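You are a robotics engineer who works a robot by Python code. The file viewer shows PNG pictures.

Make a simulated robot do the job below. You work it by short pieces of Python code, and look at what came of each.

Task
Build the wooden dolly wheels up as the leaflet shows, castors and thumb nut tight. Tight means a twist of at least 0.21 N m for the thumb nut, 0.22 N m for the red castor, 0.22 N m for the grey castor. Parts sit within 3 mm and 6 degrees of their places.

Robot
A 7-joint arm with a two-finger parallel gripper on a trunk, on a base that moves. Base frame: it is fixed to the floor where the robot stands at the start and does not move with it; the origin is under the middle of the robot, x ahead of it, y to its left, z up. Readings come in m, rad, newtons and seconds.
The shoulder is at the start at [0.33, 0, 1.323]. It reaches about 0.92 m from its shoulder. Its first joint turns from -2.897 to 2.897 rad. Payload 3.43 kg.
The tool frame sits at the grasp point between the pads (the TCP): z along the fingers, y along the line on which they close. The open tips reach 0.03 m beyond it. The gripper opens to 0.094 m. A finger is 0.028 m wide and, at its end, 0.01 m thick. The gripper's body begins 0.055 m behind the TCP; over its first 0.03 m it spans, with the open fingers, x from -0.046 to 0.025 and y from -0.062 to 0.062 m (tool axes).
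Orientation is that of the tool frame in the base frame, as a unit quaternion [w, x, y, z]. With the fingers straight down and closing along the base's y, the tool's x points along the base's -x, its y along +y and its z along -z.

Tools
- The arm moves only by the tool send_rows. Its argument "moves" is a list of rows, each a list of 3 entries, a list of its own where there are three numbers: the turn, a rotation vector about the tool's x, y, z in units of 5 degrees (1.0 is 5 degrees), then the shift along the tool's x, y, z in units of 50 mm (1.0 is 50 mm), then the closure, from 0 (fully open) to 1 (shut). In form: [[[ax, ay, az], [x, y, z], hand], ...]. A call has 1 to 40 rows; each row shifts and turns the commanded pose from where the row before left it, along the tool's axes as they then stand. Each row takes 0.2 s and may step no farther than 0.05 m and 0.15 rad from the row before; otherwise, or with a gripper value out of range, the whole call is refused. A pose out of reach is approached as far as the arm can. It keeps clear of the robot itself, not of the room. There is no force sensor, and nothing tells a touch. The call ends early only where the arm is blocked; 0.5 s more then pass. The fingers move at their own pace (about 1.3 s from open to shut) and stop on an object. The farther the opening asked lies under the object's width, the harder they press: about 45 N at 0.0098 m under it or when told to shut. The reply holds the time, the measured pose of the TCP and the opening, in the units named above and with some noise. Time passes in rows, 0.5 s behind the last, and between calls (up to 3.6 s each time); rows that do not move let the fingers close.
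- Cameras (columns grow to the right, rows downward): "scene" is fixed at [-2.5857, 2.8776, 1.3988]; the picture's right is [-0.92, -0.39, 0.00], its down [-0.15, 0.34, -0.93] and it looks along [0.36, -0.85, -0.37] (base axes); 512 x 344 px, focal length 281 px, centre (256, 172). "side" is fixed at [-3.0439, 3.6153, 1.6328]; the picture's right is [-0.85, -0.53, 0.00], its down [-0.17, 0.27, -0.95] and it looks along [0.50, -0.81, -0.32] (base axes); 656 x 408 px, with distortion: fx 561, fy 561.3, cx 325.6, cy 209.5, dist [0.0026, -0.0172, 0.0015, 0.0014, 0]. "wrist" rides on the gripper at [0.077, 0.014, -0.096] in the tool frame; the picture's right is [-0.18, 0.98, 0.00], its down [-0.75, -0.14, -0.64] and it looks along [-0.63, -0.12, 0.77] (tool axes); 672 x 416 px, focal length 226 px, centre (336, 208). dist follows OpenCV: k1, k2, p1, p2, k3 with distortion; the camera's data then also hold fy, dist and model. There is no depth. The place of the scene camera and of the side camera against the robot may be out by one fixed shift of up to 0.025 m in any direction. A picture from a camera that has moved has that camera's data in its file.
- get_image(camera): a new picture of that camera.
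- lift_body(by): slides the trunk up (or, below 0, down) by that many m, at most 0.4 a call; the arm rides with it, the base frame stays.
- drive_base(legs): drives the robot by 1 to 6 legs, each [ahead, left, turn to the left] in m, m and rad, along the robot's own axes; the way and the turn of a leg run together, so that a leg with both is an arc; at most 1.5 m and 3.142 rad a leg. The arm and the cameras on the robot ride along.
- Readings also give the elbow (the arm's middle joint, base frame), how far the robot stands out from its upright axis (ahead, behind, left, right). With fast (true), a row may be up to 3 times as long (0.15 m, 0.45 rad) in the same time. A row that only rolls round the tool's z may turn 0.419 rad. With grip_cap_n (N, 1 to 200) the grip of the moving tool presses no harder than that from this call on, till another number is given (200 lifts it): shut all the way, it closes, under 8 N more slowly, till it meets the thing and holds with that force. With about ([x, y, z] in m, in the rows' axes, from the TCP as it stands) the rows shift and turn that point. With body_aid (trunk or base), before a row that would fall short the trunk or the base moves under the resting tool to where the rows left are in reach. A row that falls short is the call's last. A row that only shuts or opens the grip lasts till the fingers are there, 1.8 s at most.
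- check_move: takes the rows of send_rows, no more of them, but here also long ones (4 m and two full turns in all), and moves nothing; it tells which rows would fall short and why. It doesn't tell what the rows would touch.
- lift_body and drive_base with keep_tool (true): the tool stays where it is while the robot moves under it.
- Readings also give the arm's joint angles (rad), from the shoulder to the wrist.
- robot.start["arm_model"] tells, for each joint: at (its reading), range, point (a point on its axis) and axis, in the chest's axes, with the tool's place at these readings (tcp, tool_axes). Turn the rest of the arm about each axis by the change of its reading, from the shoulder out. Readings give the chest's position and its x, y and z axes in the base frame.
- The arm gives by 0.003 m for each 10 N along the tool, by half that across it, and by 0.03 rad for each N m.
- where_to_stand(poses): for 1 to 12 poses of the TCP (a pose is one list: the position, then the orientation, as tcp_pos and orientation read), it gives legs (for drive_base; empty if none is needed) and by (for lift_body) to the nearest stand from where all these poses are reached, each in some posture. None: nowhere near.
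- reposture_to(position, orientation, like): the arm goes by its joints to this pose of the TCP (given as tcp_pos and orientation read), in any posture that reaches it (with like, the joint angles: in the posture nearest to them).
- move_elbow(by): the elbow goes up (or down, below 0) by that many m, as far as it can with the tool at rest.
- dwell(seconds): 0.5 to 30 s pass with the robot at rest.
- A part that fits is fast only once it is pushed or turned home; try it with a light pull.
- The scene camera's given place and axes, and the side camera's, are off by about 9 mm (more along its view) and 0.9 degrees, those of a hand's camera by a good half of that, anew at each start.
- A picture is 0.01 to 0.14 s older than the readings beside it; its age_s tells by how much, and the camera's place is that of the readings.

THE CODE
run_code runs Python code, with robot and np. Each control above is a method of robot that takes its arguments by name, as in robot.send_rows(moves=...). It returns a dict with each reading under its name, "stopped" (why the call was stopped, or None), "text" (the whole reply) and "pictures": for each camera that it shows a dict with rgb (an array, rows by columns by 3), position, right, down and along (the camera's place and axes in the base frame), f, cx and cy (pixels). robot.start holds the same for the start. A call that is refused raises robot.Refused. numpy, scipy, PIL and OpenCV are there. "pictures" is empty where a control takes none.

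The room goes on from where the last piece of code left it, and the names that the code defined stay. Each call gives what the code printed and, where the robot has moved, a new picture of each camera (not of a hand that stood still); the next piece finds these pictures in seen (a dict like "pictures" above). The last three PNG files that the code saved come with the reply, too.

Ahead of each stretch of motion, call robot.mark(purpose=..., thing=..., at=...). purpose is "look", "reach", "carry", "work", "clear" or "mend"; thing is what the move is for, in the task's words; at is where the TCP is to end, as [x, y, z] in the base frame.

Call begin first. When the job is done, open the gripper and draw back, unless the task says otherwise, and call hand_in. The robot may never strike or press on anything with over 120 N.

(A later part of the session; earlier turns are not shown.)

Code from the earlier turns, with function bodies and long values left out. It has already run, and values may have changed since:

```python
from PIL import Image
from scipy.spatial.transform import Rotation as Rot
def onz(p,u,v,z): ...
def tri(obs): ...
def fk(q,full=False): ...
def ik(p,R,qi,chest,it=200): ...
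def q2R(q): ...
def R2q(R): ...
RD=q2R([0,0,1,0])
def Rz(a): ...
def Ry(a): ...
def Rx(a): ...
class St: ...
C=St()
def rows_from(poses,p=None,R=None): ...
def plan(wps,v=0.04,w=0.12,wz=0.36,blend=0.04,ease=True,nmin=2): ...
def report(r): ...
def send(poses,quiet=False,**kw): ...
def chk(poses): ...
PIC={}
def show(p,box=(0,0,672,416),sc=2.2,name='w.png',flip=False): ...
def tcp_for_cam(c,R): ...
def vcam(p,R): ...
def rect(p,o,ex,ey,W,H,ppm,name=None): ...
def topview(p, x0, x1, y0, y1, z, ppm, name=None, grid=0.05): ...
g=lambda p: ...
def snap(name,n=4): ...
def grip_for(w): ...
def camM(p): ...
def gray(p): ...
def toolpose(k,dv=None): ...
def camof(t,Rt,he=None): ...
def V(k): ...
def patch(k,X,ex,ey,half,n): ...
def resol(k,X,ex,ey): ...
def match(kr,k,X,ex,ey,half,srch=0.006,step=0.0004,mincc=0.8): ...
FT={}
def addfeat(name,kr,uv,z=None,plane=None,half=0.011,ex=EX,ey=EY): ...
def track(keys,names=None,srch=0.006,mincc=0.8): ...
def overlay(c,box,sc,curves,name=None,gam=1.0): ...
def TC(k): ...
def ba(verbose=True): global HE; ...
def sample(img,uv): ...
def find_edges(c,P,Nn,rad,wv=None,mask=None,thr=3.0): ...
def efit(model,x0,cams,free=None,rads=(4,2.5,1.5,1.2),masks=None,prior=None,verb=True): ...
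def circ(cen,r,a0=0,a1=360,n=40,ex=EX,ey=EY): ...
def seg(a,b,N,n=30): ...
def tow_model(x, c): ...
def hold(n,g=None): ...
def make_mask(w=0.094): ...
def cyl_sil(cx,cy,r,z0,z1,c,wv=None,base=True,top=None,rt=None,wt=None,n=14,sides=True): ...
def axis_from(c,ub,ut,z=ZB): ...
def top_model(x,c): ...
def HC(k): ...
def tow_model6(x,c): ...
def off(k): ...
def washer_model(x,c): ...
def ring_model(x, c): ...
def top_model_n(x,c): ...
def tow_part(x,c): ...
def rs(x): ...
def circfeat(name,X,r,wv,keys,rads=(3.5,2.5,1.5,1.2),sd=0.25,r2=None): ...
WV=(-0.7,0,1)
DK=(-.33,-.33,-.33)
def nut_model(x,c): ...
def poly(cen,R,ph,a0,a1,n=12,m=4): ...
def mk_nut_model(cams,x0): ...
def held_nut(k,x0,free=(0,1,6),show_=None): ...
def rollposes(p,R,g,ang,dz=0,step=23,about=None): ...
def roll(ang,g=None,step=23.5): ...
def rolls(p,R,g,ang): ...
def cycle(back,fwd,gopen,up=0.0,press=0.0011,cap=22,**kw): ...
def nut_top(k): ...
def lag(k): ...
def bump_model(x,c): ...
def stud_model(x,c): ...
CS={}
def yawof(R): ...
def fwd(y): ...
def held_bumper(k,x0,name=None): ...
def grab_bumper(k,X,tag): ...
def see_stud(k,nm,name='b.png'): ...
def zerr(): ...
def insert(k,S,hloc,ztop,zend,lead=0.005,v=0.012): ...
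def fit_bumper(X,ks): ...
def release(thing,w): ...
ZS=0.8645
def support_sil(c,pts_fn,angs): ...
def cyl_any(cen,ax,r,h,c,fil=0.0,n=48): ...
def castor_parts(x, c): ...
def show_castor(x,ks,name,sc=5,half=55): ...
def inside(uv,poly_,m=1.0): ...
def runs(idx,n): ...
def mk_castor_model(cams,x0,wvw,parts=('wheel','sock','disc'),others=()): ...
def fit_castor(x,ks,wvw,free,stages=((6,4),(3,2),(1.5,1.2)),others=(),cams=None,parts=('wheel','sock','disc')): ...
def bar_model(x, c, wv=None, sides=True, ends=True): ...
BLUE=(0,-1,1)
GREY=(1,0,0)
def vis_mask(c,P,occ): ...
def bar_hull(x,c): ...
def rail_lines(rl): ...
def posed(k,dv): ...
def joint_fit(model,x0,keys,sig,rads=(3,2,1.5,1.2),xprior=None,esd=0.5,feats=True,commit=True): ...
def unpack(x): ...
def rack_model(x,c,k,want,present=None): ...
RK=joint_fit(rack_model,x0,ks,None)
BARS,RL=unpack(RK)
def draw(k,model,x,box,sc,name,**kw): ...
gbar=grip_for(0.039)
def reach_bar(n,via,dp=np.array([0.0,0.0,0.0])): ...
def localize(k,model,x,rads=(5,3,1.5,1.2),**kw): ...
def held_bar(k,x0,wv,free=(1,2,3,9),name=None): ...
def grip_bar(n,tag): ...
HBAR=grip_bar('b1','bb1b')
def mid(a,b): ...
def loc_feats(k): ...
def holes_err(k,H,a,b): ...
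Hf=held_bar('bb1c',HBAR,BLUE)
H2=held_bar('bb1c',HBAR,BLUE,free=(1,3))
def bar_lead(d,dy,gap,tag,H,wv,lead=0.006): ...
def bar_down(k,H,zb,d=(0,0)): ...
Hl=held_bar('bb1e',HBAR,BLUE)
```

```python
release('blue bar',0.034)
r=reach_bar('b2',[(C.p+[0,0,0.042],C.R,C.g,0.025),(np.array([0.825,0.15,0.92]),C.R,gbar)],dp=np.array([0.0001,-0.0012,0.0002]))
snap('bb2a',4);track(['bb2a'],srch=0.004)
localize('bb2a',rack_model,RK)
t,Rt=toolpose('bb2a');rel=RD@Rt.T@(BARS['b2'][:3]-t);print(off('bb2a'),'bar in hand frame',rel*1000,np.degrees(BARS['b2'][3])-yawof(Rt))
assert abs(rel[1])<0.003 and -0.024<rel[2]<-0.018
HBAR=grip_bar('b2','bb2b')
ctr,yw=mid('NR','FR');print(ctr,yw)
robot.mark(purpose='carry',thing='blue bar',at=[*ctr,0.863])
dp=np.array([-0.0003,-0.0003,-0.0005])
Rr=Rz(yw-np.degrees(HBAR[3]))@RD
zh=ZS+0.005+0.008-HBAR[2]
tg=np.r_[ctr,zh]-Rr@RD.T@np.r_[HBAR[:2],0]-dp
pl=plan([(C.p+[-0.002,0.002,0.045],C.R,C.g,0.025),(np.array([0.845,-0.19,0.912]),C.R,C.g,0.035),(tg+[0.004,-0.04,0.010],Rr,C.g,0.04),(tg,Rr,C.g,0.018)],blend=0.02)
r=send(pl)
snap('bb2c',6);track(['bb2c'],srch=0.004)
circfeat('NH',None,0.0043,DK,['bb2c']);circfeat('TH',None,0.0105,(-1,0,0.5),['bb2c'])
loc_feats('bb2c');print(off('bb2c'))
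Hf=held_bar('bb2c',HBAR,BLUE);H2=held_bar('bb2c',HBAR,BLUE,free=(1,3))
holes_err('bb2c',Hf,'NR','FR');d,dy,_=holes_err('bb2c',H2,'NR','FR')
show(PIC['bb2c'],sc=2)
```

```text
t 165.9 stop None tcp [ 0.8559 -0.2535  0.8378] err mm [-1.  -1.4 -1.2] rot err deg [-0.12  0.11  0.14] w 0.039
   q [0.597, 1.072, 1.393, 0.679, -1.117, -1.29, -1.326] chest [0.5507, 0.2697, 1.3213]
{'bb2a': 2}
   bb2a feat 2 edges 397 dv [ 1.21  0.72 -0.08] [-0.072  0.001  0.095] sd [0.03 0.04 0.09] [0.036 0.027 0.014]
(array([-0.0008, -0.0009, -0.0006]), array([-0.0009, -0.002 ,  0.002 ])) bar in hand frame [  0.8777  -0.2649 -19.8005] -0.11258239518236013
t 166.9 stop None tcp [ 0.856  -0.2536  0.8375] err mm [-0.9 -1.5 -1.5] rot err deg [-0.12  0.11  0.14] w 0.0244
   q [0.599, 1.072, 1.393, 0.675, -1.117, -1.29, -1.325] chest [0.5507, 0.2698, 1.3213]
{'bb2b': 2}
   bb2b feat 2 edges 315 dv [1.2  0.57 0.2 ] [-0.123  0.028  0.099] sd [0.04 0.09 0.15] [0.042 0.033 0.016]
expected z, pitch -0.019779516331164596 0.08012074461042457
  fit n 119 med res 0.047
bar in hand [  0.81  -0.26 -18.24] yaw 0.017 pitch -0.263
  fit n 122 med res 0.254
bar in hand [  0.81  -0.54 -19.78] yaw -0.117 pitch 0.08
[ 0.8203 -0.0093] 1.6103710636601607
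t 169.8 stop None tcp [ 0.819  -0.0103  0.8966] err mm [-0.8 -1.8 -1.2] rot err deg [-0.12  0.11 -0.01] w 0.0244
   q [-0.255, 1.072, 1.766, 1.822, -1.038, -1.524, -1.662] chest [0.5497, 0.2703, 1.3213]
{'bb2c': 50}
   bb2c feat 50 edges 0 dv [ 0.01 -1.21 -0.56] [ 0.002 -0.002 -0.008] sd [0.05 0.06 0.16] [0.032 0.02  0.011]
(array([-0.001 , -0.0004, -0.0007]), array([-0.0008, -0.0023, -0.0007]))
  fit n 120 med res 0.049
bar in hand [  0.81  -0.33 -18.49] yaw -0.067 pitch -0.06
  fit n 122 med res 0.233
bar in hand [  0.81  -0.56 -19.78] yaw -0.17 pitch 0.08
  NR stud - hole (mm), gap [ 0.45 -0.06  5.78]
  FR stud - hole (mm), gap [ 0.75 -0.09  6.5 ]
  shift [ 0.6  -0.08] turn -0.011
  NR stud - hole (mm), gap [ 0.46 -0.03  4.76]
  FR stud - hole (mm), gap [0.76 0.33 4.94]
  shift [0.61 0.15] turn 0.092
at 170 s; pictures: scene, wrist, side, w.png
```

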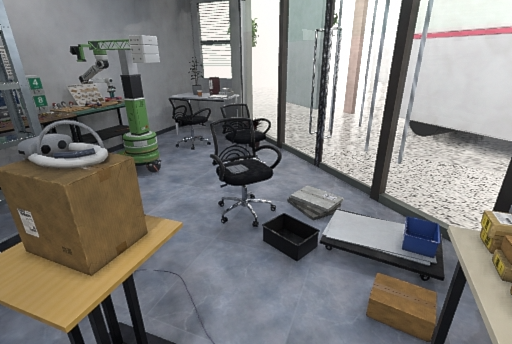

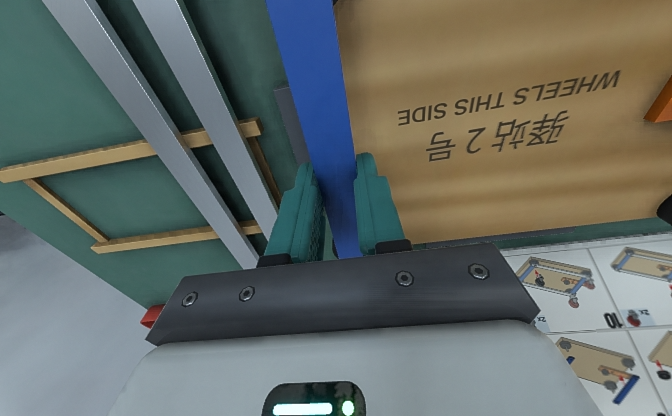

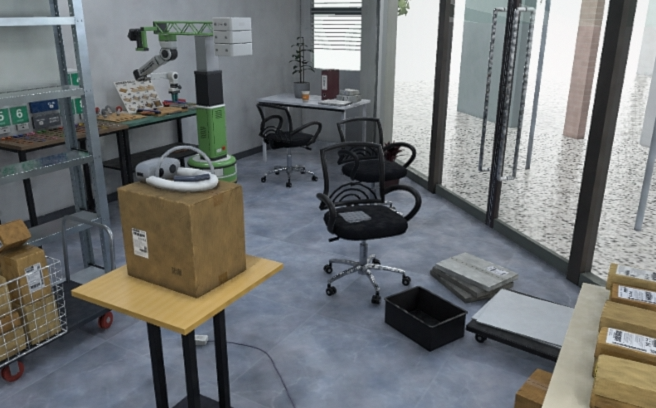

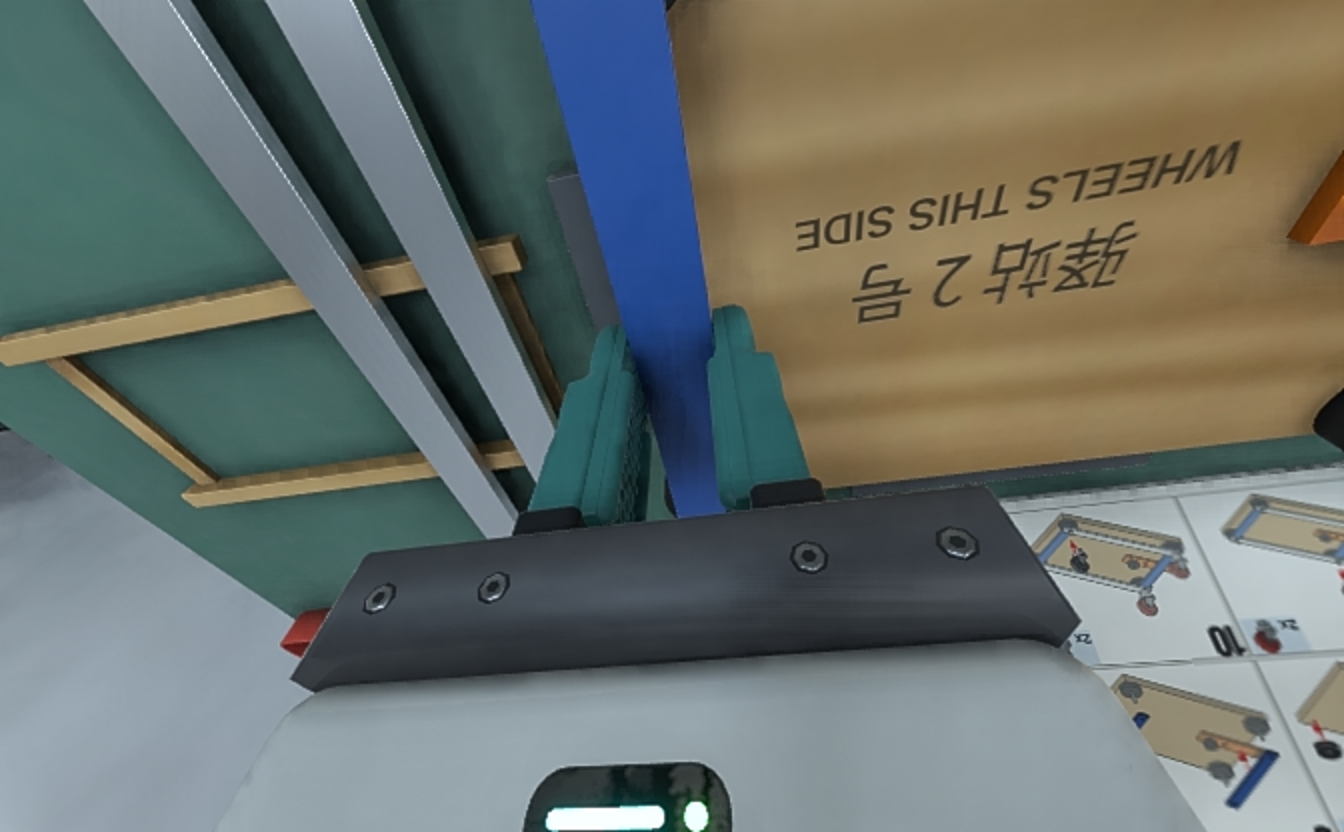

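```python
z00=toolpose('bb2c')[0][2]-C.p[2]
Hl=bar_lead([0.0004,0.0],0,0.005,'bb2d',HBAR,BLUE)
d,dy,o_=holes_err('bb2d',Hl,'NR','FR')
dz=off('bb2d')[0][2]-z00;print('dz',dz,'pitch change',np.degrees(Hl[9]-Hf[9]))
if dz<0.0012 and abs(np.degrees(Hl[9]-Hf[9]))<0.4:
    bar_down('bb2d',HBAR,0.8343,d[:2]*0.6)
    snap('bb2e',4);track(['bb2e'],srch=0.004);loc_feats('bb2e');print(off('bb2e'))
    Hl=held_bar('bb2e',HBAR,BLUE);holes_err('bb2e',Hl,'NR','FR')
```

```text
t 171.1 stop None tcp [ 0.8202 -0.0094  0.8858] err mm [ 0.  -0.9 -1. ] rot err deg [-0.12  0.11 -0.01] w 0.0244
   q [-0.257, 1.056, 1.778, 1.801, -1.021, -1.506, -1.649] chest [0.5497, 0.2704, 1.3213]
z err -0.6 -> -0.7
{'bb2d': 46}
   bb2d feat 46 edges 0 dv [-0.26 -1.   -0.39] [-0.04   0.002 -0.039] sd [0.05 0.06 0.15] [0.035 0.021 0.011]
(array([-0.0006, -0.0005, -0.0008]), array([ 0.0001, -0.0021, -0.    ]))
  fit n 120 med res 0.049
bar in hand [  0.81  -0.34 -18.6 ] yaw -0.075 pitch 0.074
  NR stud - hole (mm), gap [-0.27  0.03 -5.22]
  FR stud - hole (mm), gap [ 0.04 -0.12 -5.04]
  shift [-0.12 -0.04] turn -0.041
dz -0.0001591620570946528 pitch change 0.13333975872754228
t 172.5 stop None tcp [ 0.8203 -0.0084  0.8618] err mm [ 0.2  0.1 -1.1] rot err deg [-0.12  0.11 -0.01] w 0.0244
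   q [-0.26, 1.021, 1.806, 1.758, -0.984, -1.47, -1.625] chest [0.5497, 0.2704, 1.3213]
z err -1.3
{'bb2e': 37}
   bb2e feat 37 edges 0 dv [-0.81  0.2  -0.16] [-0.001  0.013 -0.005] sd [0.05 0.06 0.16] [0.043 0.023 0.012]
(array([-0.0009,  0.0001, -0.0016]), array([-0.0016, -0.0023, -0.0002]))
  fit n 120 med res 0.045
bar in hand [  0.81  -0.29 -18.46] yaw -0.031 pitch 0.082
  NR stud - hole (mm), gap [  0.05  -0.43 -29.79]
  FR stud - hole (mm), gap [  0.36  -0.71 -29.61]
  shift [ 0.2  -0.57] turn -0.075
at 173 s; pictures: scene, wrist, side
```

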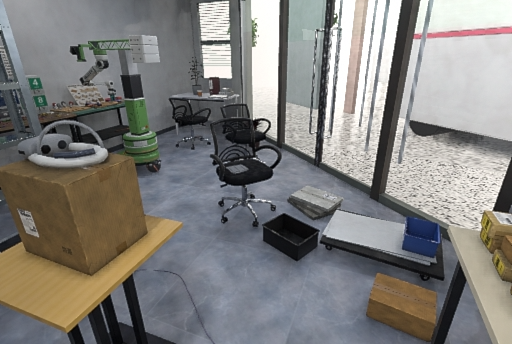

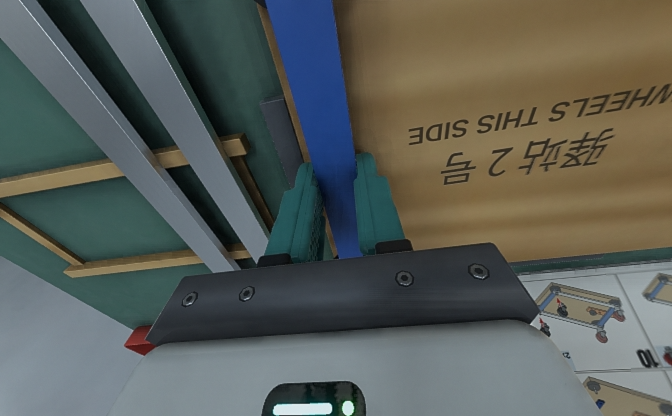

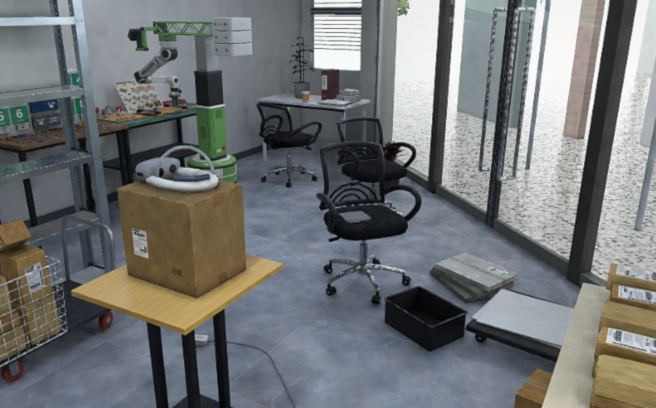

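```python
ims=[topview(V(k),0.78,0.93,-0.125,-0.03,0.8107,4500,grid=0.01) for k in ('bb2c','bb2e','b2d')]
Image.fromarray(np.hstack(ims)).save('a.png')
```

```text
at 173 s; pictures: a.png
```

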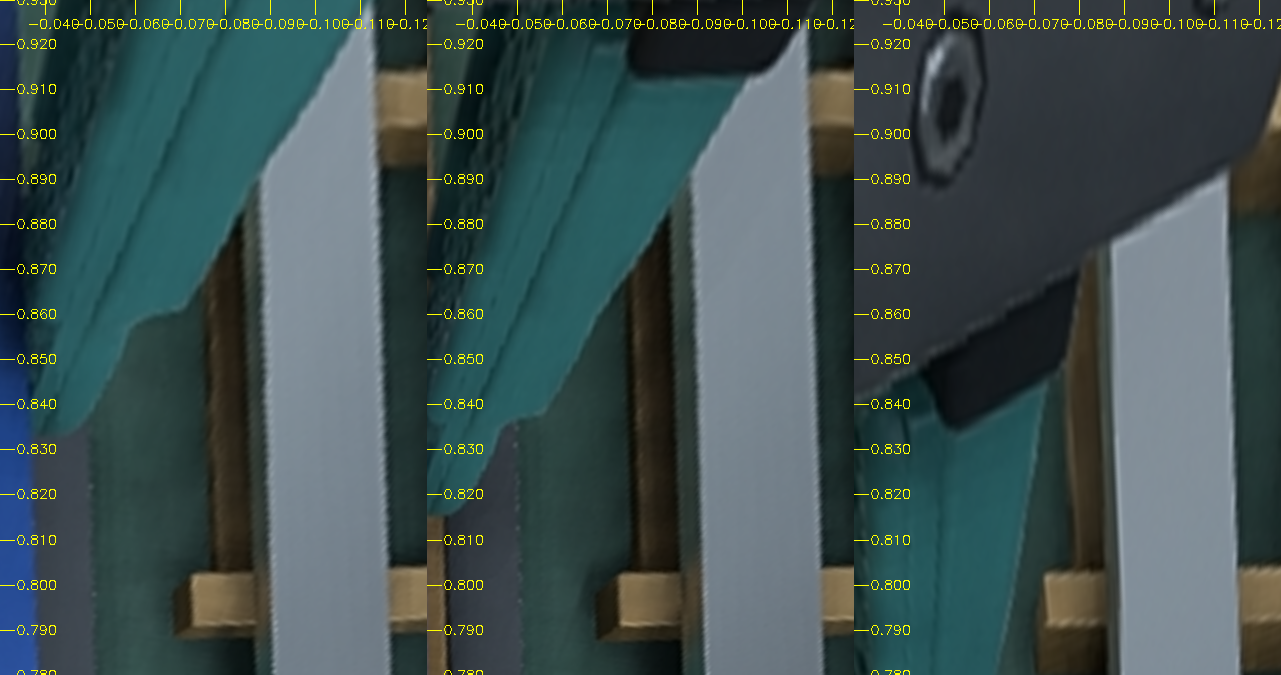

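```python
release('blue bar',0.036)
def reach_bar(n,via,dp=np.zeros(3),z=0.8400,side=0.012):
    x=BARS[n];Rr=Rz(np.degrees(x[3]))@RD;tg=np.array([x[0],x[1],z])-dp
    robot.mark(purpose='reach',thing='blue bar' if n[0]=='b' else 'grey bar',at=list(tg))
    pl=plan(via+[(tg+[0,side,0.05],Rr,gbar),(tg+[0,0,0.022],Rr,gbar,0.02),(tg,Rr,gbar,0.014)],blend=0.015,v=0.045)
    return send(pl)
r=reach_bar('g1',[(C.p+[0,0,0.025],C.R,C.g,0.02)],dp=np.array([-0.0008,-0.0005,-0.001]),z=0.8402)
snap('gb1a',4);track(['gb1a'],srch=0.004)
localize('gb1a',rack_model,RK)
t,Rt=toolpose('gb1a');rel=RD@Rt.T@(BARS['g1'][:3]-t);print(off('gb1a'),'bar in hand frame',rel*1000,np.degrees(BARS['g1'][3])-yawof(Rt))
assert abs(rel[1])<0.003 and -0.024<rel[2]<-0.018
HBAR=grip_bar('g1','gb1b')
ctr,yw=mid('FL','FR');print(ctr,yw)
robot.mark(purpose='carry',thing='grey bar',at=[*ctr,0.872])
dp=np.array([-0.001,0.0,-0.0008])
Rr=Rz(yw-np.degrees(HBAR[3]))@RD
zh=ZS+0.006+0.008-HBAR[2]
tg=np.r_[ctr,zh]-Rr@RD.T@np.r_[HBAR[:2],0]-dp
pl=plan([(C.p+[-0.004,0,0.045],C.R,C.g,0.025),(np.array([0.835,-0.09,0.92]),Rz(-6)@RD,C.g,0.03),(np.array([0.835,0.03,0.922]),Rz(-55)@RD,C.g),(tg+[-0.03,-0.02,0.012],Rz(-85)@RD,C.g,0.035),(tg,Rr,C.g,0.016)],blend=0.02,w=0.11);chk(pl)
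for p_,R_,g_ in pl[::2]:print(np.round(p_,3),np.round(p_-0.176*R_[:,0],3))
```

```text
t 175.3 stop None tcp [ 0.8531 -0.0973  0.8384] err mm [-0.3 -0.8 -2.8] rot err deg [-0.11 -0.    0.16] w 0.0392
   q [0.024, 1.009, 1.663, 1.393, -1.025, -1.398, -1.525] chest [0.5497, 0.2703, 1.3213]
{'gb1a': 1}
   gb1a feat 1 edges 387 dv [0.26 0.42 0.4 ] [-0.063 -0.02   0.056] sd [0.03 0.04 0.08] [0.02  0.041 0.014]
(array([-0.0003, -0.0001, -0.001 ]), array([-0.0019, -0.0025,  0.0028])) bar in hand frame [ -0.538   -0.3363 -21.6102] -0.15772156487517464
t 176.1 stop None tcp [ 0.8531 -0.0978  0.8405] err mm [-0.3 -1.3 -0.7] rot err deg [-0.12  0.11  0.16] w 0.0243
   q [0.024, 1.009, 1.662, 1.395, -1.026, -1.398, -1.525] chest [0.5497, 0.2704, 1.3212]
{'gb1b': 1}
   gb1b feat 1 edges 338 dv [-0.12 -1.16  0.12] [-0.117  0.061  0.028] sd [0.04 0.09 0.11] [0.021 0.054 0.017]
expected z, pitch -0.02230206116019318 0.11828033904421795
  fit n 125 med res 0.071
bar in hand [ -0.66  -0.47 -21.98] yaw -0.015 pitch -0.278
  fit n 125 med res 0.078
bar in hand [ -0.66  -0.54 -22.3 ] yaw -0.087 pitch 0.118
[0.9259 0.1537] -88.39999999999999
every row is in reach
[ 0.853 -0.097  0.849] [ 1.029 -0.092  0.849]
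[ 0.845 -0.095  0.896] [ 1.021 -0.097  0.896]
[ 0.835 -0.074  0.92 ] [ 1.007 -0.112  0.92 ]
[ 0.835 -0.044  0.921] [ 0.995 -0.118  0.921]
[ 0.835 -0.013  0.921] [ 0.975 -0.12   0.921]
[0.835 0.017 0.922] [ 0.949 -0.117  0.922]
[0.849 0.053 0.92 ] [ 0.932 -0.102  0.92 ]
[0.875 0.095 0.917] [ 0.923 -0.074  0.917]
[0.9   0.135 0.913] [ 0.915 -0.041  0.913]
[0.923 0.15  0.903] [ 0.93  -0.025  0.903]
at 176 s; pictures: scene, wrist, side
```

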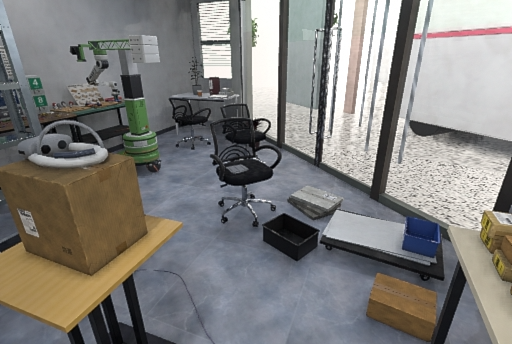

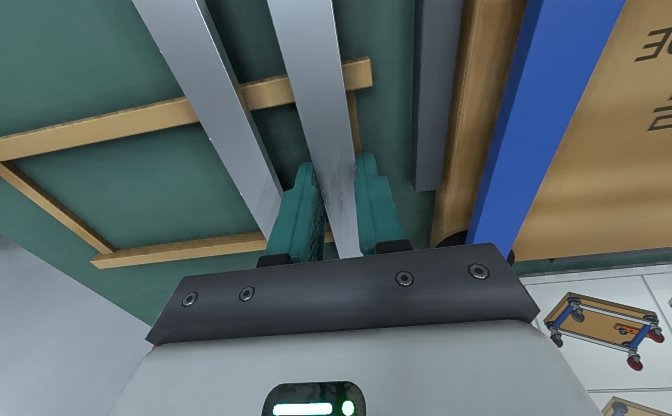

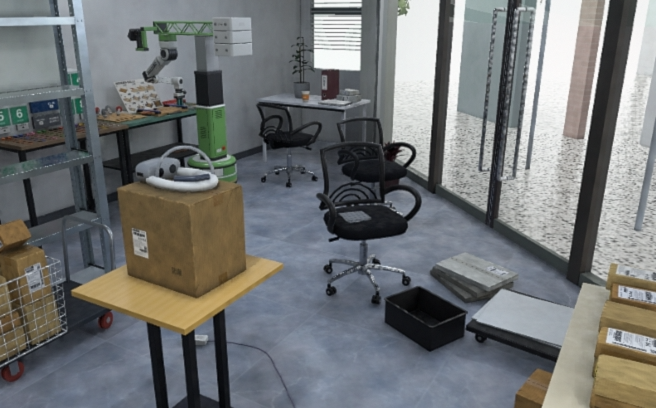

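```python
r=send(pl)
snap('gb1c',6);track(['gb1c'],srch=0.004)
loc_feats('gb1c');print(off('gb1c'))
G2W=(-0.5,0,1)
Hf=held_bar('gb1c',HBAR,G2W,name='a.png');H2=held_bar('gb1c',HBAR,G2W,free=(1,3))
holes_err('gb1c',Hf,'FL','FR');d,dy,_=holes_err('gb1c',H2,'FL','FR')
```

```text
t 180.5 stop None tcp [0.9266 0.1537 0.8998] err mm [-0.9  0.6 -1.8] rot err deg [-0.32 -0.    0.26] w 0.0242
   q [-0.607, 1.395, 2.016, 1.785, -1.286, -1.18, 0.264] chest [0.5495, 0.2703, 1.3206]
{'gb1c': 34}
   gb1c feat 34 edges 0 dv [ 0.33  0.81 -1.06] [ 0.035  0.028 -0.007] sd [0.1  0.06 0.05] [0.045 0.043 0.019]
(array([-0.001 , -0.    , -0.0012]), array([-0.0061, -0.0003,  0.0029]))
  fit n 120 med res 0.078
bar in hand [ -0.66  -0.78 -22.67] yaw 0.009 pitch -0.763
  fit n 121 med res 0.218
bar in hand [ -0.66  -0.74 -22.3 ] yaw -0.132 pitch 0.118
  FL stud - hole (mm), gap [0.94 0.38 2.07]
  FR stud - hole (mm), gap [-0.53  0.28  8.29]
  shift [0.2  0.33] turn -0.264
  FL stud - hole (mm), gap [0.51 0.21 4.9 ]
  FR stud - hole (mm), gap [-0.17  0.19  6.2 ]
  shift [0.17 0.2 ] turn -0.123
at 181 s; pictures: scene, wrist, side, a.png
```

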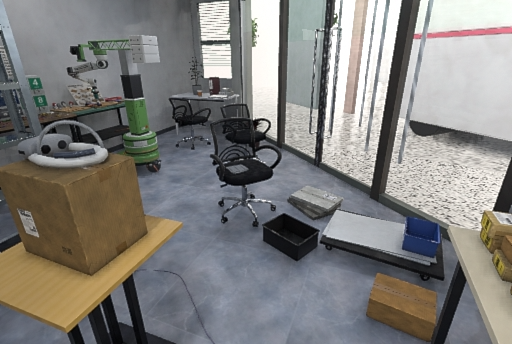

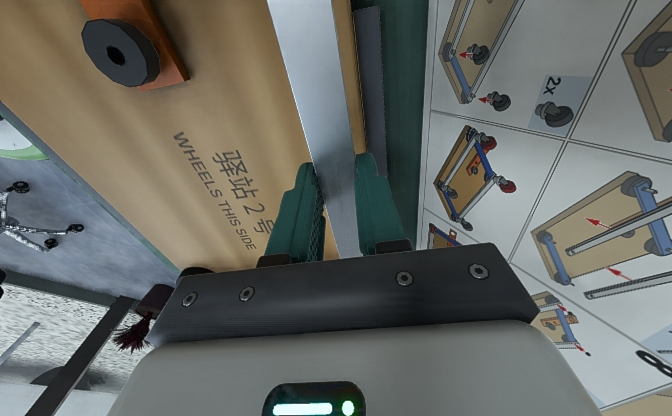

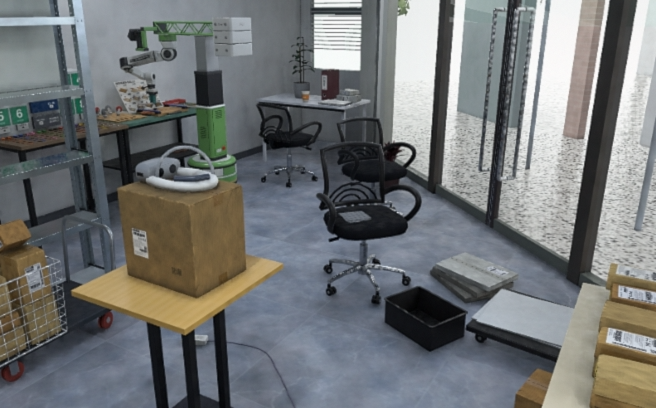

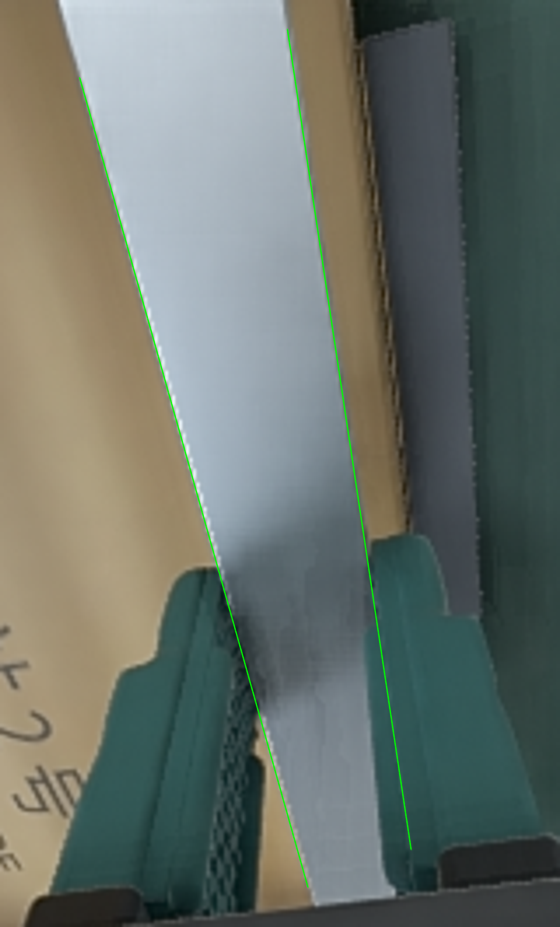

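```python
z00=toolpose('gb1c')[0][2]-C.p[2]
Hl=bar_lead([0.0002,0.0002],-0.17,0.006,'gb1d',HBAR,G2W,lead=0.006)
d,dy,o_=holes_err('gb1d',Hl,'FL','FR')
dz=off('gb1d')[0][2]-z00;print('dz',dz,'pitch change',np.degrees(Hl[9]-Hf[9]))
if dz<0.0012 and abs(np.degrees(Hl[9]-Hf[9]))<0.4:
    bar_down('gb1d',HBAR,0.8423,d[:2]*0.5)
    snap('gb1e',4);track(['gb1e'],srch=0.004);loc_feats('gb1e');print(off('gb1e'))
    Hl=held_bar('gb1e',HBAR,G2W);holes_err('gb1e',Hl,'FL','FR')
```

```text
t 182.1 stop None tcp [0.928  0.1535 0.8878] err mm [ 0.3  0.2 -1.8] rot err deg [-0.32 -0.    0.27] w 0.0242
   q [-0.604, 1.374, 2.028, 1.765, -1.269, -1.169, 0.272] chest [0.5494, 0.2702, 1.3206]
z err -1.0 -> -1.8
{'gb1d': 32}
   gb1d feat 32 edges 0 dv [ 1.29 -0.62  0.53] [0.067 0.029 0.044] sd [0.09 0.05 0.05] [0.048 0.042 0.02 ]
(array([-0.0009, -0.    , -0.0012]), array([-0.0054,  0.0003,  0.0041]))
  fit n 120 med res 0.103
bar in hand [ -0.66  -0.22 -20.23] yaw 0.467 pitch -2.751
  FL stud - hole (mm), gap [  1.07   0.62 -12.82]
  FR stud - hole (mm), gap [-2.36  0.05  4.25]
  shift [-0.65  0.33] turn -0.617
dz 8.024010178864227e-05 pitch change -1.9876616647212761
at 182 s; pictures: scene, wrist, side
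```

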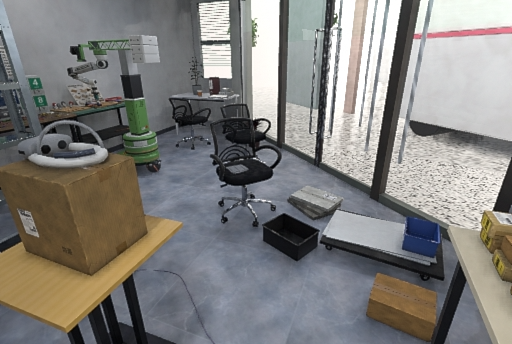

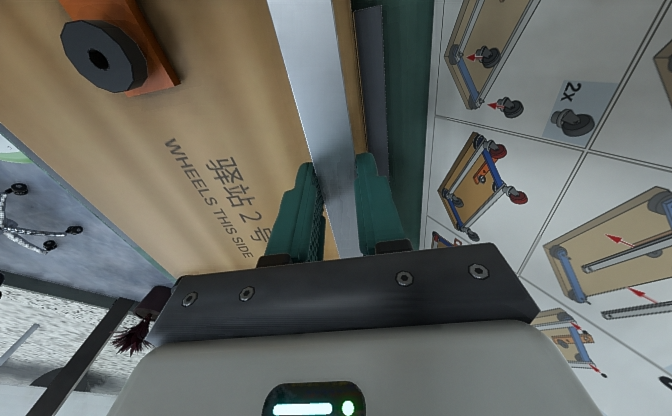

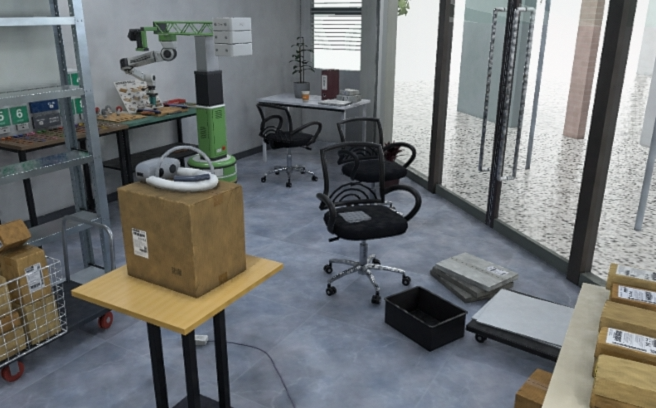

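```python
def edge_rows(k,wv):
    hc=HC(k);x=HBAR;out=[]
    for sg in (1,-1):
        P,N=seg(np.array([-0.082,x[1]+sg*x[5]/2,x[2]]),np.array([0.066,x[1]+sg*x[5]/2,x[2]]),np.array([0,sg,0.]),149)
        q,n,ok=find_edges(hc,P,N,3,wv,make_mask(PIC[k]['w']))
        ys=np.array([onz(hc,u,v,x[2])[1] for u,v in q]);out.append((P[:,0],np.where(ok,ys,np.nan)))
    return out
import io
res_={k:edge_rows(k,wv) for k,wv in (('gb1b',GREY),('gb1c',G2W),('gb1d',G2W))}
for k,v in res_.items():
    print(k)
    for X,Y in v:print('   ',np.round([np.nanmean(Y[i:i+12])*1000 for i in range(0,144,12)],2))
print(np.round([res_['gb1c'][0][0][i:i+12].mean()*1000 for i in range(0,144,12)],0))
ims=[overlay(HC(k),(250,0,410,265),3,[],gam=0.8) for k in ('gb1b','gb1c','gb1d')]
Image.fromarray(np.hstack(ims)).save('a.png')
```

```text
gb1b
    [12.05 12.03 12.03 12.03 12.01 12.06   nan   nan   nan   nan   nan   nan]
    [-12.82 -12.78 -12.77 -12.93 -12.88 -12.89    nan    nan    nan    nan -12.91 -13.01]
gb1c
    [11.82 11.73 11.74 11.74 11.9  11.65   nan   nan   nan   nan   nan   nan]
    [-12.84 -12.89 -12.95 -12.96 -13.   -13.04    nan    nan    nan    nan -13.21 -13.2 ]
gb1d
    [11.87 11.76 11.8  11.91 12.14 11.91   nan   nan   nan   nan   nan   nan]
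    [-12.83 -12.89 -12.94 -12.96 -13.   -13.04    nan    nan    nan    nan -13.19 -13.19]
[-76. -64. -53. -40. -29. -16.  -4.   8.  20.  32.  44.  56.]
at 182 s; pictures: a.png
```

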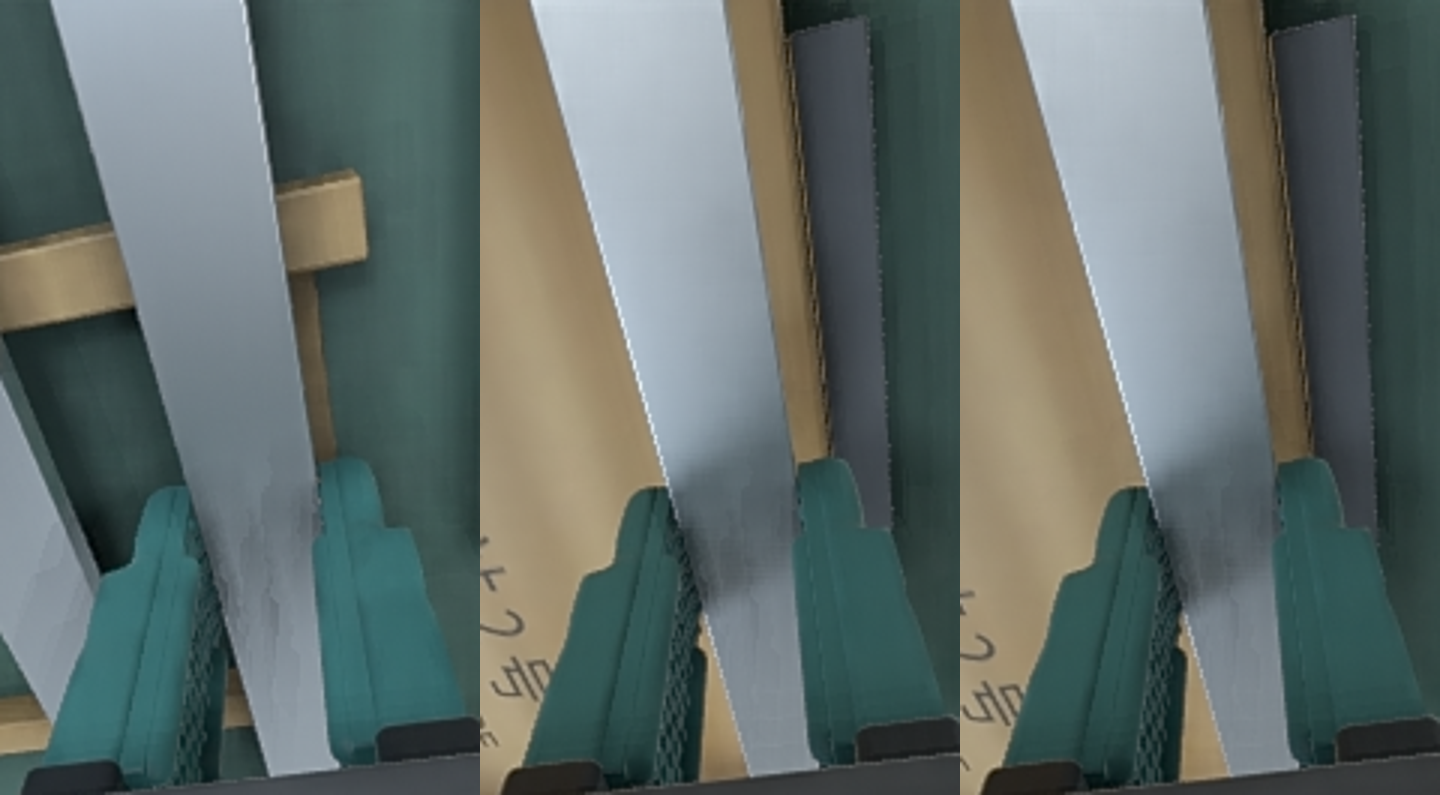

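```python
def clean_edge(k,wv):
    X,Y=edge_rows(k,wv)[1];ok=~np.isnan(Y);p_=np.polyfit(X[ok],Y[ok],1);print(k,'edge y',round(p_[1]*1000,2),'slope deg',round(np.degrees(p_[0]),3));return p_
bar_down('gb1d',HBAR,0.8423,(0,0.0002))
snap('gb1e',4);track(['gb1e'],srch=0.004);loc_feats('gb1e');print(off('gb1e'))
for k in ('gb1c','gb1d','gb1e'):clean_edge(k,G2W)
H2=held_bar('gb1e',HBAR,G2W,free=(1,3));holes_err('gb1e',H2,'FL','FR');
```

```text
t 183.1 stop None tcp [0.9277 0.1516 0.8731] err mm [ 0.  -1.9 -0.7] rot err deg [-0.4  -0.09  0.1 ] w 0.0242
   q [-0.6, 1.346, 2.044, 1.735, -1.248, -1.154, 0.283] chest [0.5494, 0.2703, 1.3206]
z err -0.2
{'gb1e': 30}
   gb1e feat 30 edges 0 dv [-0.53 -0.36 -0.9 ] [-0.012  0.076  0.068] sd [0.08 0.04 0.05] [0.052 0.041 0.019]
(array([-0.0006, -0.0004, -0.0006]), array([-0.0061,  0.0003,  0.0028]))
gb1c edge y -13.06 slope deg -0.145
gb1d edge y -13.06 slope deg -0.149
gb1e edge y -13.04 slope deg -0.124
  fit n 123 med res 0.139
bar in hand [ -0.66  -0.64 -22.3 ] yaw -0.163 pitch 0.118
  FL stud - hole (mm), gap [ -0.68   0.14 -22.31]
  FR stud - hole (mm), gap [ -0.22   0.15 -21.01]
  shift [-0.45  0.15] turn 0.083
at 183 s; pictures: scene, wrist, side
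```

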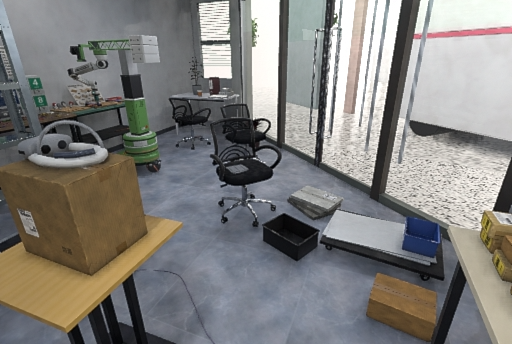

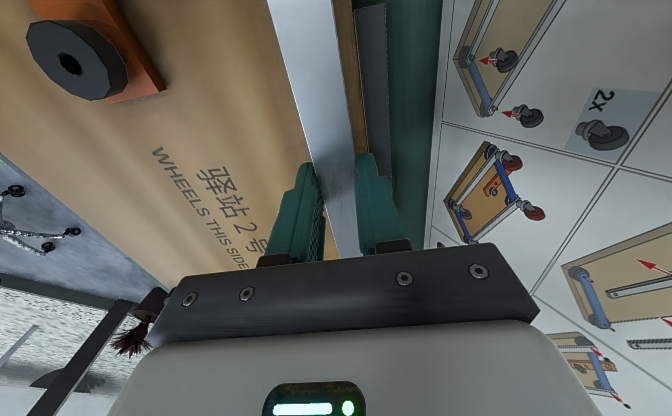

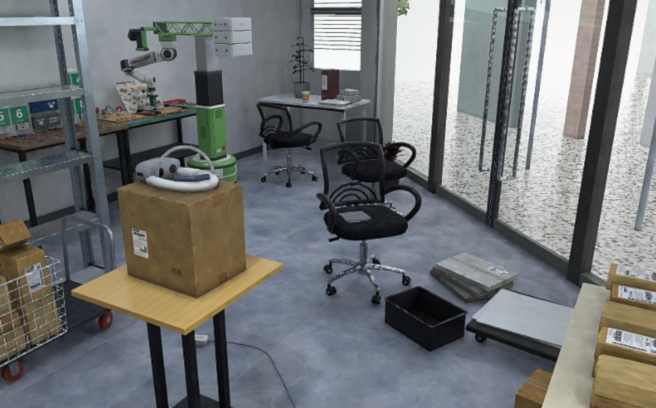

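```python
release('grey bar',0.037)
r=reach_bar('g2',[(C.p+[-0.003,0,0.035],C.R,C.g,0.022),(np.array([0.88,0.03,0.925]),Rz(-48)@RD,gbar)],dp=np.array([-0.0002,-0.0006,-0.0005]),z=0.8395,side=0.02)
snap('gb2a',4);track(['gb2a'],srch=0.004)
localize('gb2a',rack_model,RK)
t,Rt=toolpose('gb2a');rel=RD@Rt.T@(BARS['g2'][:3]-t);print(off('gb2a'),'bar in hand frame',rel*1000,np.degrees(BARS['g2'][3])-yawof(Rt))
assert abs(rel[1])<0.003 and -0.024<rel[2]<-0.018
HBAR=grip_bar('g2','gb2b');clean_edge('gb2b',GREY)
ctr,yw=mid('NL','NR');print(ctr,yw)
robot.mark(purpose='carry',thing='grey bar',at=[*ctr,0.872])
dp=np.array([-0.001,0.0,-0.0008])
Rr=Rz(yw-np.degrees(HBAR[3])-0.1)@RD
zh=ZS+0.006+0.008-HBAR[2]
tg=np.r_[ctr,zh]-Rr@RD.T@np.r_[HBAR[:2],0]-dp
pl=plan([(C.p+[-0.004,0,0.045],C.R,C.g,0.025),(np.array([0.835,-0.135,0.92]),Rz(-6)@RD,C.g,0.03),(np.array([0.77,0.02,0.922]),Rz(-52)@RD,C.g),(tg+[0.008,-0.025,0.012],Rz(-85)@RD,C.g,0.035),(tg,Rr,C.g,0.016)],blend=0.02,w=0.11);chk(pl)
r=send(pl)
snap('gb2c',6);track(['gb2c'],srch=0.004)
circfeat('NH',None,0.0043,DK,['gb2c'])
loc_feats('gb2c');print(off('gb2c'))
H2=held_bar('gb2c',HBAR,G2W,free=(1,3));clean_edge('gb2c',G2W)
d,dy,_=holes_err('gb2c',H2,'NL','NR');holes_err('gb2c',HBAR,'NL','NR')
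show(PIC['gb2c'],sc=2)
```

```text
t 188.3 stop None tcp [ 0.8549 -0.1498  0.8389] err mm [ 0.7 -1.3 -1.1] rot err deg [-0.35  0.22  0.02] w 0.0394
   q [0.202, 1.049, 1.628, 1.203, -1.098, -1.339, -1.503] chest [0.5497, 0.2694, 1.322]
{'gb2a': 3}
   gb2a feat 3 edges 369 dv [-0.43  0.65  0.08] [-0.096  0.082 -0.003] sd [0.02 0.05 0.12] [0.023 0.055 0.011]
(array([-0.0001, -0.0003, -0.0002]), array([-0.0046,  0.0031, -0.0011])) bar in hand frame [ -0.0264  -0.2004 -21.2188] 0.06322012219847006
t 189.2 stop None tcp [ 0.8548 -0.1509  0.8399] err mm [ 0.6 -2.4 -0.1] rot err deg [-0.35  0.22  0.02] w 0.0244
   q [0.202, 1.049, 1.628, 1.203, -1.098, -1.34, -1.503] chest [0.5497, 0.2694, 1.322]
{'gb2b': 3}
   gb2b feat 3 edges 313 dv [-0.77  0.28  0.62] [-0.057  0.099 -0.02 ] sd [0.02 0.14 0.13] [0.025 0.06  0.015]
expected z, pitch -0.02186261731982241 -0.20352182061308605
  fit n 123 med res 0.08
bar in hand [ -0.08  -0.22 -20.26] yaw 0.286 pitch -1.531
  fit n 125 med res 0.1
bar in hand [ -0.08  -0.54 -21.86] yaw -0.0 pitch -0.204
gb2b edge y -12.94 slope deg -0.08
[0.7057 0.1475] -88.39999999999999
every row is in reach
t 193.5 stop None tcp [0.7087 0.1452 0.9   ] err mm [ 1.4 -2.3 -1.2] rot err deg [0.08 0.24 0.12] w 0.0244
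   q [-0.424, 1.391, 2.258, 2.347, -0.934, -1.243, -0.553] chest [0.5513, 0.2697, 1.321]
{'gb2c': 27}
   gb2c feat 27 edges 0 dv [-0.41 -0.49 -0.43] [ 0.03   0.034 -0.072] sd [0.09 0.11 0.21] [0.052 0.046 0.025]
(array([-0.0008, -0.0012, -0.001 ]), array([-0.0005,  0.0025,  0.0007]))
  fit n 122 med res 0.201
bar in hand [ -0.08  -0.7  -21.86] yaw -0.018 pitch -0.204
gb2c edge y -13.02 slope deg -0.105
  NL stud - hole (mm), gap [-0.2   1.26  5.17]
  NR stud - hole (mm), gap [0.22 1.27 6.44]
  shift [0.01 1.26] turn 0.076
  NL stud - hole (mm), gap [-0.3   1.25  5.17]
  NR stud - hole (mm), gap [0.02 1.26 6.44]
  shift [-0.14  1.26] turn 0.058
at 194 s; pictures: scene, wrist, side, w.png
```

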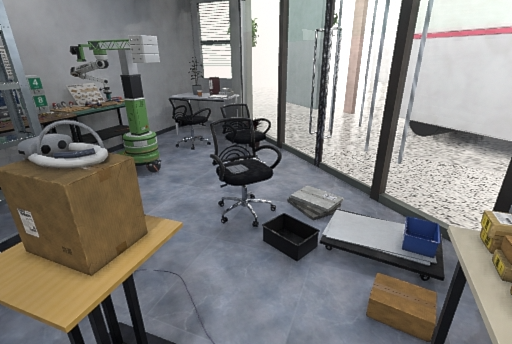

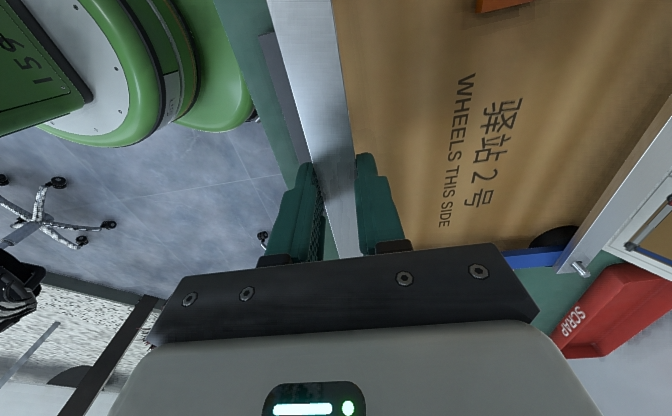

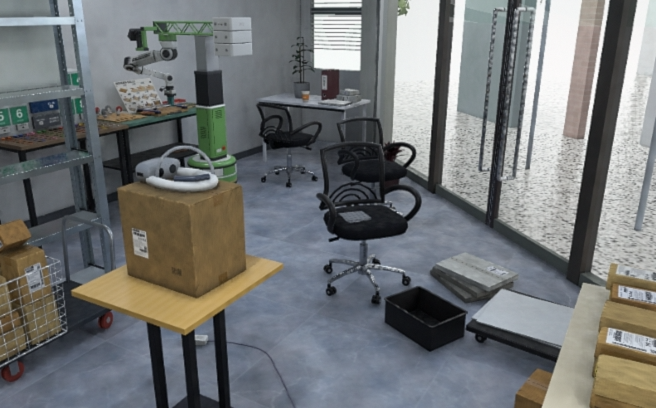

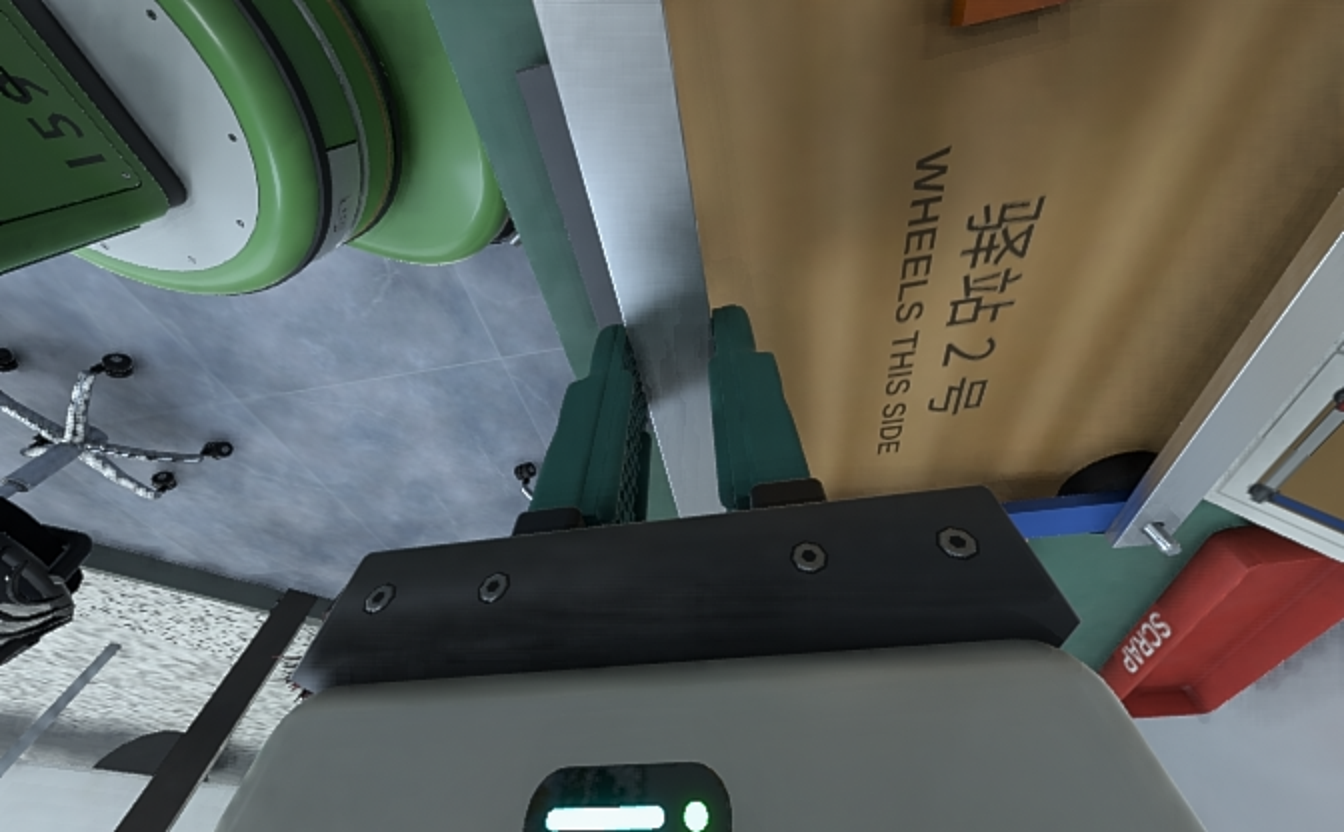

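```python
z00=toolpose('gb2c')[0][2]-C.p[2];e0=clean_edge('gb2c',G2W)
Hl=bar_lead([0.0,0.0013],0.0,0.006,'gb2d',HBAR,G2W,lead=0.006)
e1_=clean_edge('gb2d',G2W)
H2=held_bar('gb2d',HBAR,G2W,free=(1,3));d,dy,o_=holes_err('gb2d',H2,'NL','NR')
dz=off('gb2d')[0][2]-z00;print('dz',dz)
if dz<0.0012 and abs(np.degrees(e1_[0]-e0[0]))<0.1:
    bar_down('gb2d',HBAR,0.8423,d[:2]*0.5)
    snap('gb2e',4);track(['gb2e'],srch=0.004);loc_feats('gb2e');print(off('gb2e'));clean_edge('gb2e',G2W)
    H2=held_bar('gb2e',HBAR,G2W,free=(1,3));holes_err('gb2e',H2,'NL','NR')
```

```text
gb2c edge y -13.02 slope deg -0.105
t 194.9 stop None tcp [0.7071 0.1477 0.8885] err mm [-0.2 -1.1 -0.7] rot err deg [-0.16  0.16  0.28] w 0.0244
   q [-0.428, 1.37, 2.283, 2.325, -0.904, -1.23, -0.55] chest [0.5513, 0.2697, 1.321]
z err -0.9 -> -0.9
{'gb2d': 26}
   gb2d feat 26 edges 0 dv [ 0.97 -0.04  0.26] [-0.013 -0.018 -0.013] sd [0.11 0.12 0.21] [0.057 0.062 0.039]
(array([-0.0011, -0.001 , -0.0009]), array([-0.0034,  0.0028,  0.0025]))
  fit n 120 med res 0.091
bar in hand [ -0.08  -0.6  -21.59] yaw 0.234 pitch -1.445
gb2d edge y -13.03 slope deg -0.1
  fit n 125 med res 0.135
bar in hand [ -0.08  -0.68 -21.86] yaw -0.042 pitch -0.204
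  NL stud - hole (mm), gap [ 0.37 -0.18 -7.21]
  NR stud - hole (mm), gap [ 0.35 -0.19 -5.02]
  shift [ 0.36 -0.19] turn -0.004
dz 7.595193886444918e-05
t 196.0 stop None tcp [0.7067 0.1473 0.871 ] err mm [-0.7 -1.4 -2.1] rot err deg [-0.08  0.24  0.28] w 0.0244
   q [-0.426, 1.344, 2.311, 2.288, -0.876, -1.215, -0.539] chest [0.5513, 0.2698, 1.321]
z err -1.4
{'gb2e': 26}
   gb2e feat 26 edges 0 dv [-0.12 -0.23 -0.56] [-0.03   0.005  0.01 ] sd [0.09 0.11 0.19] [0.054 0.06  0.038]
(array([-0.0012, -0.0011, -0.0013]), array([-0.0022,  0.0025,  0.0023]))
gb2e edge y -12.99 slope deg -0.064
  fit n 125 med res 0.144
bar in hand [ -0.08  -0.59 -21.86] yaw -0.004 pitch -0.204
  NL stud - hole (mm), gap [  0.21   0.02 -23.47]
  NR stud - hole (mm), gap [  0.07   0.01 -21.67]
  shift [0.14 0.02] turn -0.026
at 196 s; pictures: scene, wrist, side
```

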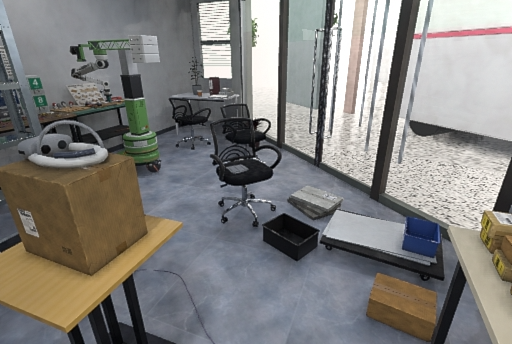

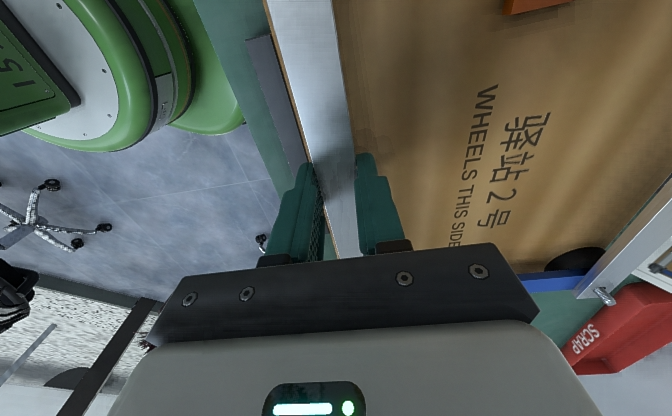

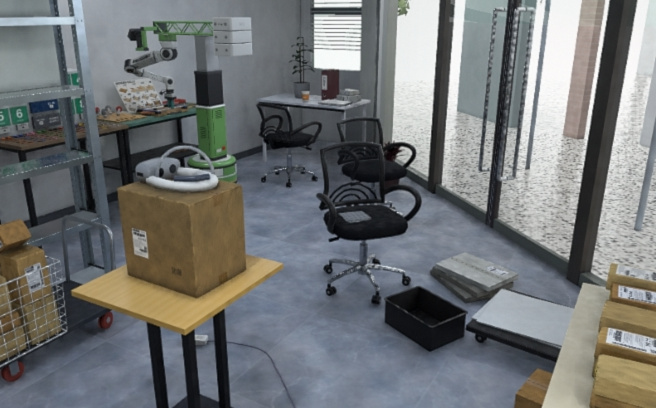

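```python
ba(False)
for n in ('W2','W3','W4','W5'):print(n,FT[n]['X'],list(FT[n]['obs']))
ims=[topview(V(k),0.745,0.815,0.475,0.545,0.8075,7000,grid=0.01) for k in ('b2a','b1a','bb1c')]
Image.fromarray(np.hstack(ims)).save('a.png')
```

```text
HE [ 0.5572 -0.0469 -0.3316] [0.5831 0.4796 0.2468] sd [0.1596 0.1648 0.3686] [0.0201 0.0208 0.0362]
W2 [0.7794 0.5131 0.8092] ['w1a', 'n1', 'b1a', 'b1c', 'b2a', 'b3a', 'bb1c']
W3 [0.8734 0.5911 0.8101] ['ov1', 'b1c']
W4 [0.8884 0.6415 0.8092] ['ov1', 'b1c', 'b3a']
W5 [1.0092 0.5823 0.8094] ['ov1', 'w1a', 'w1b', 'w1c', 'n1']
at 196 s; pictures: a.png
```

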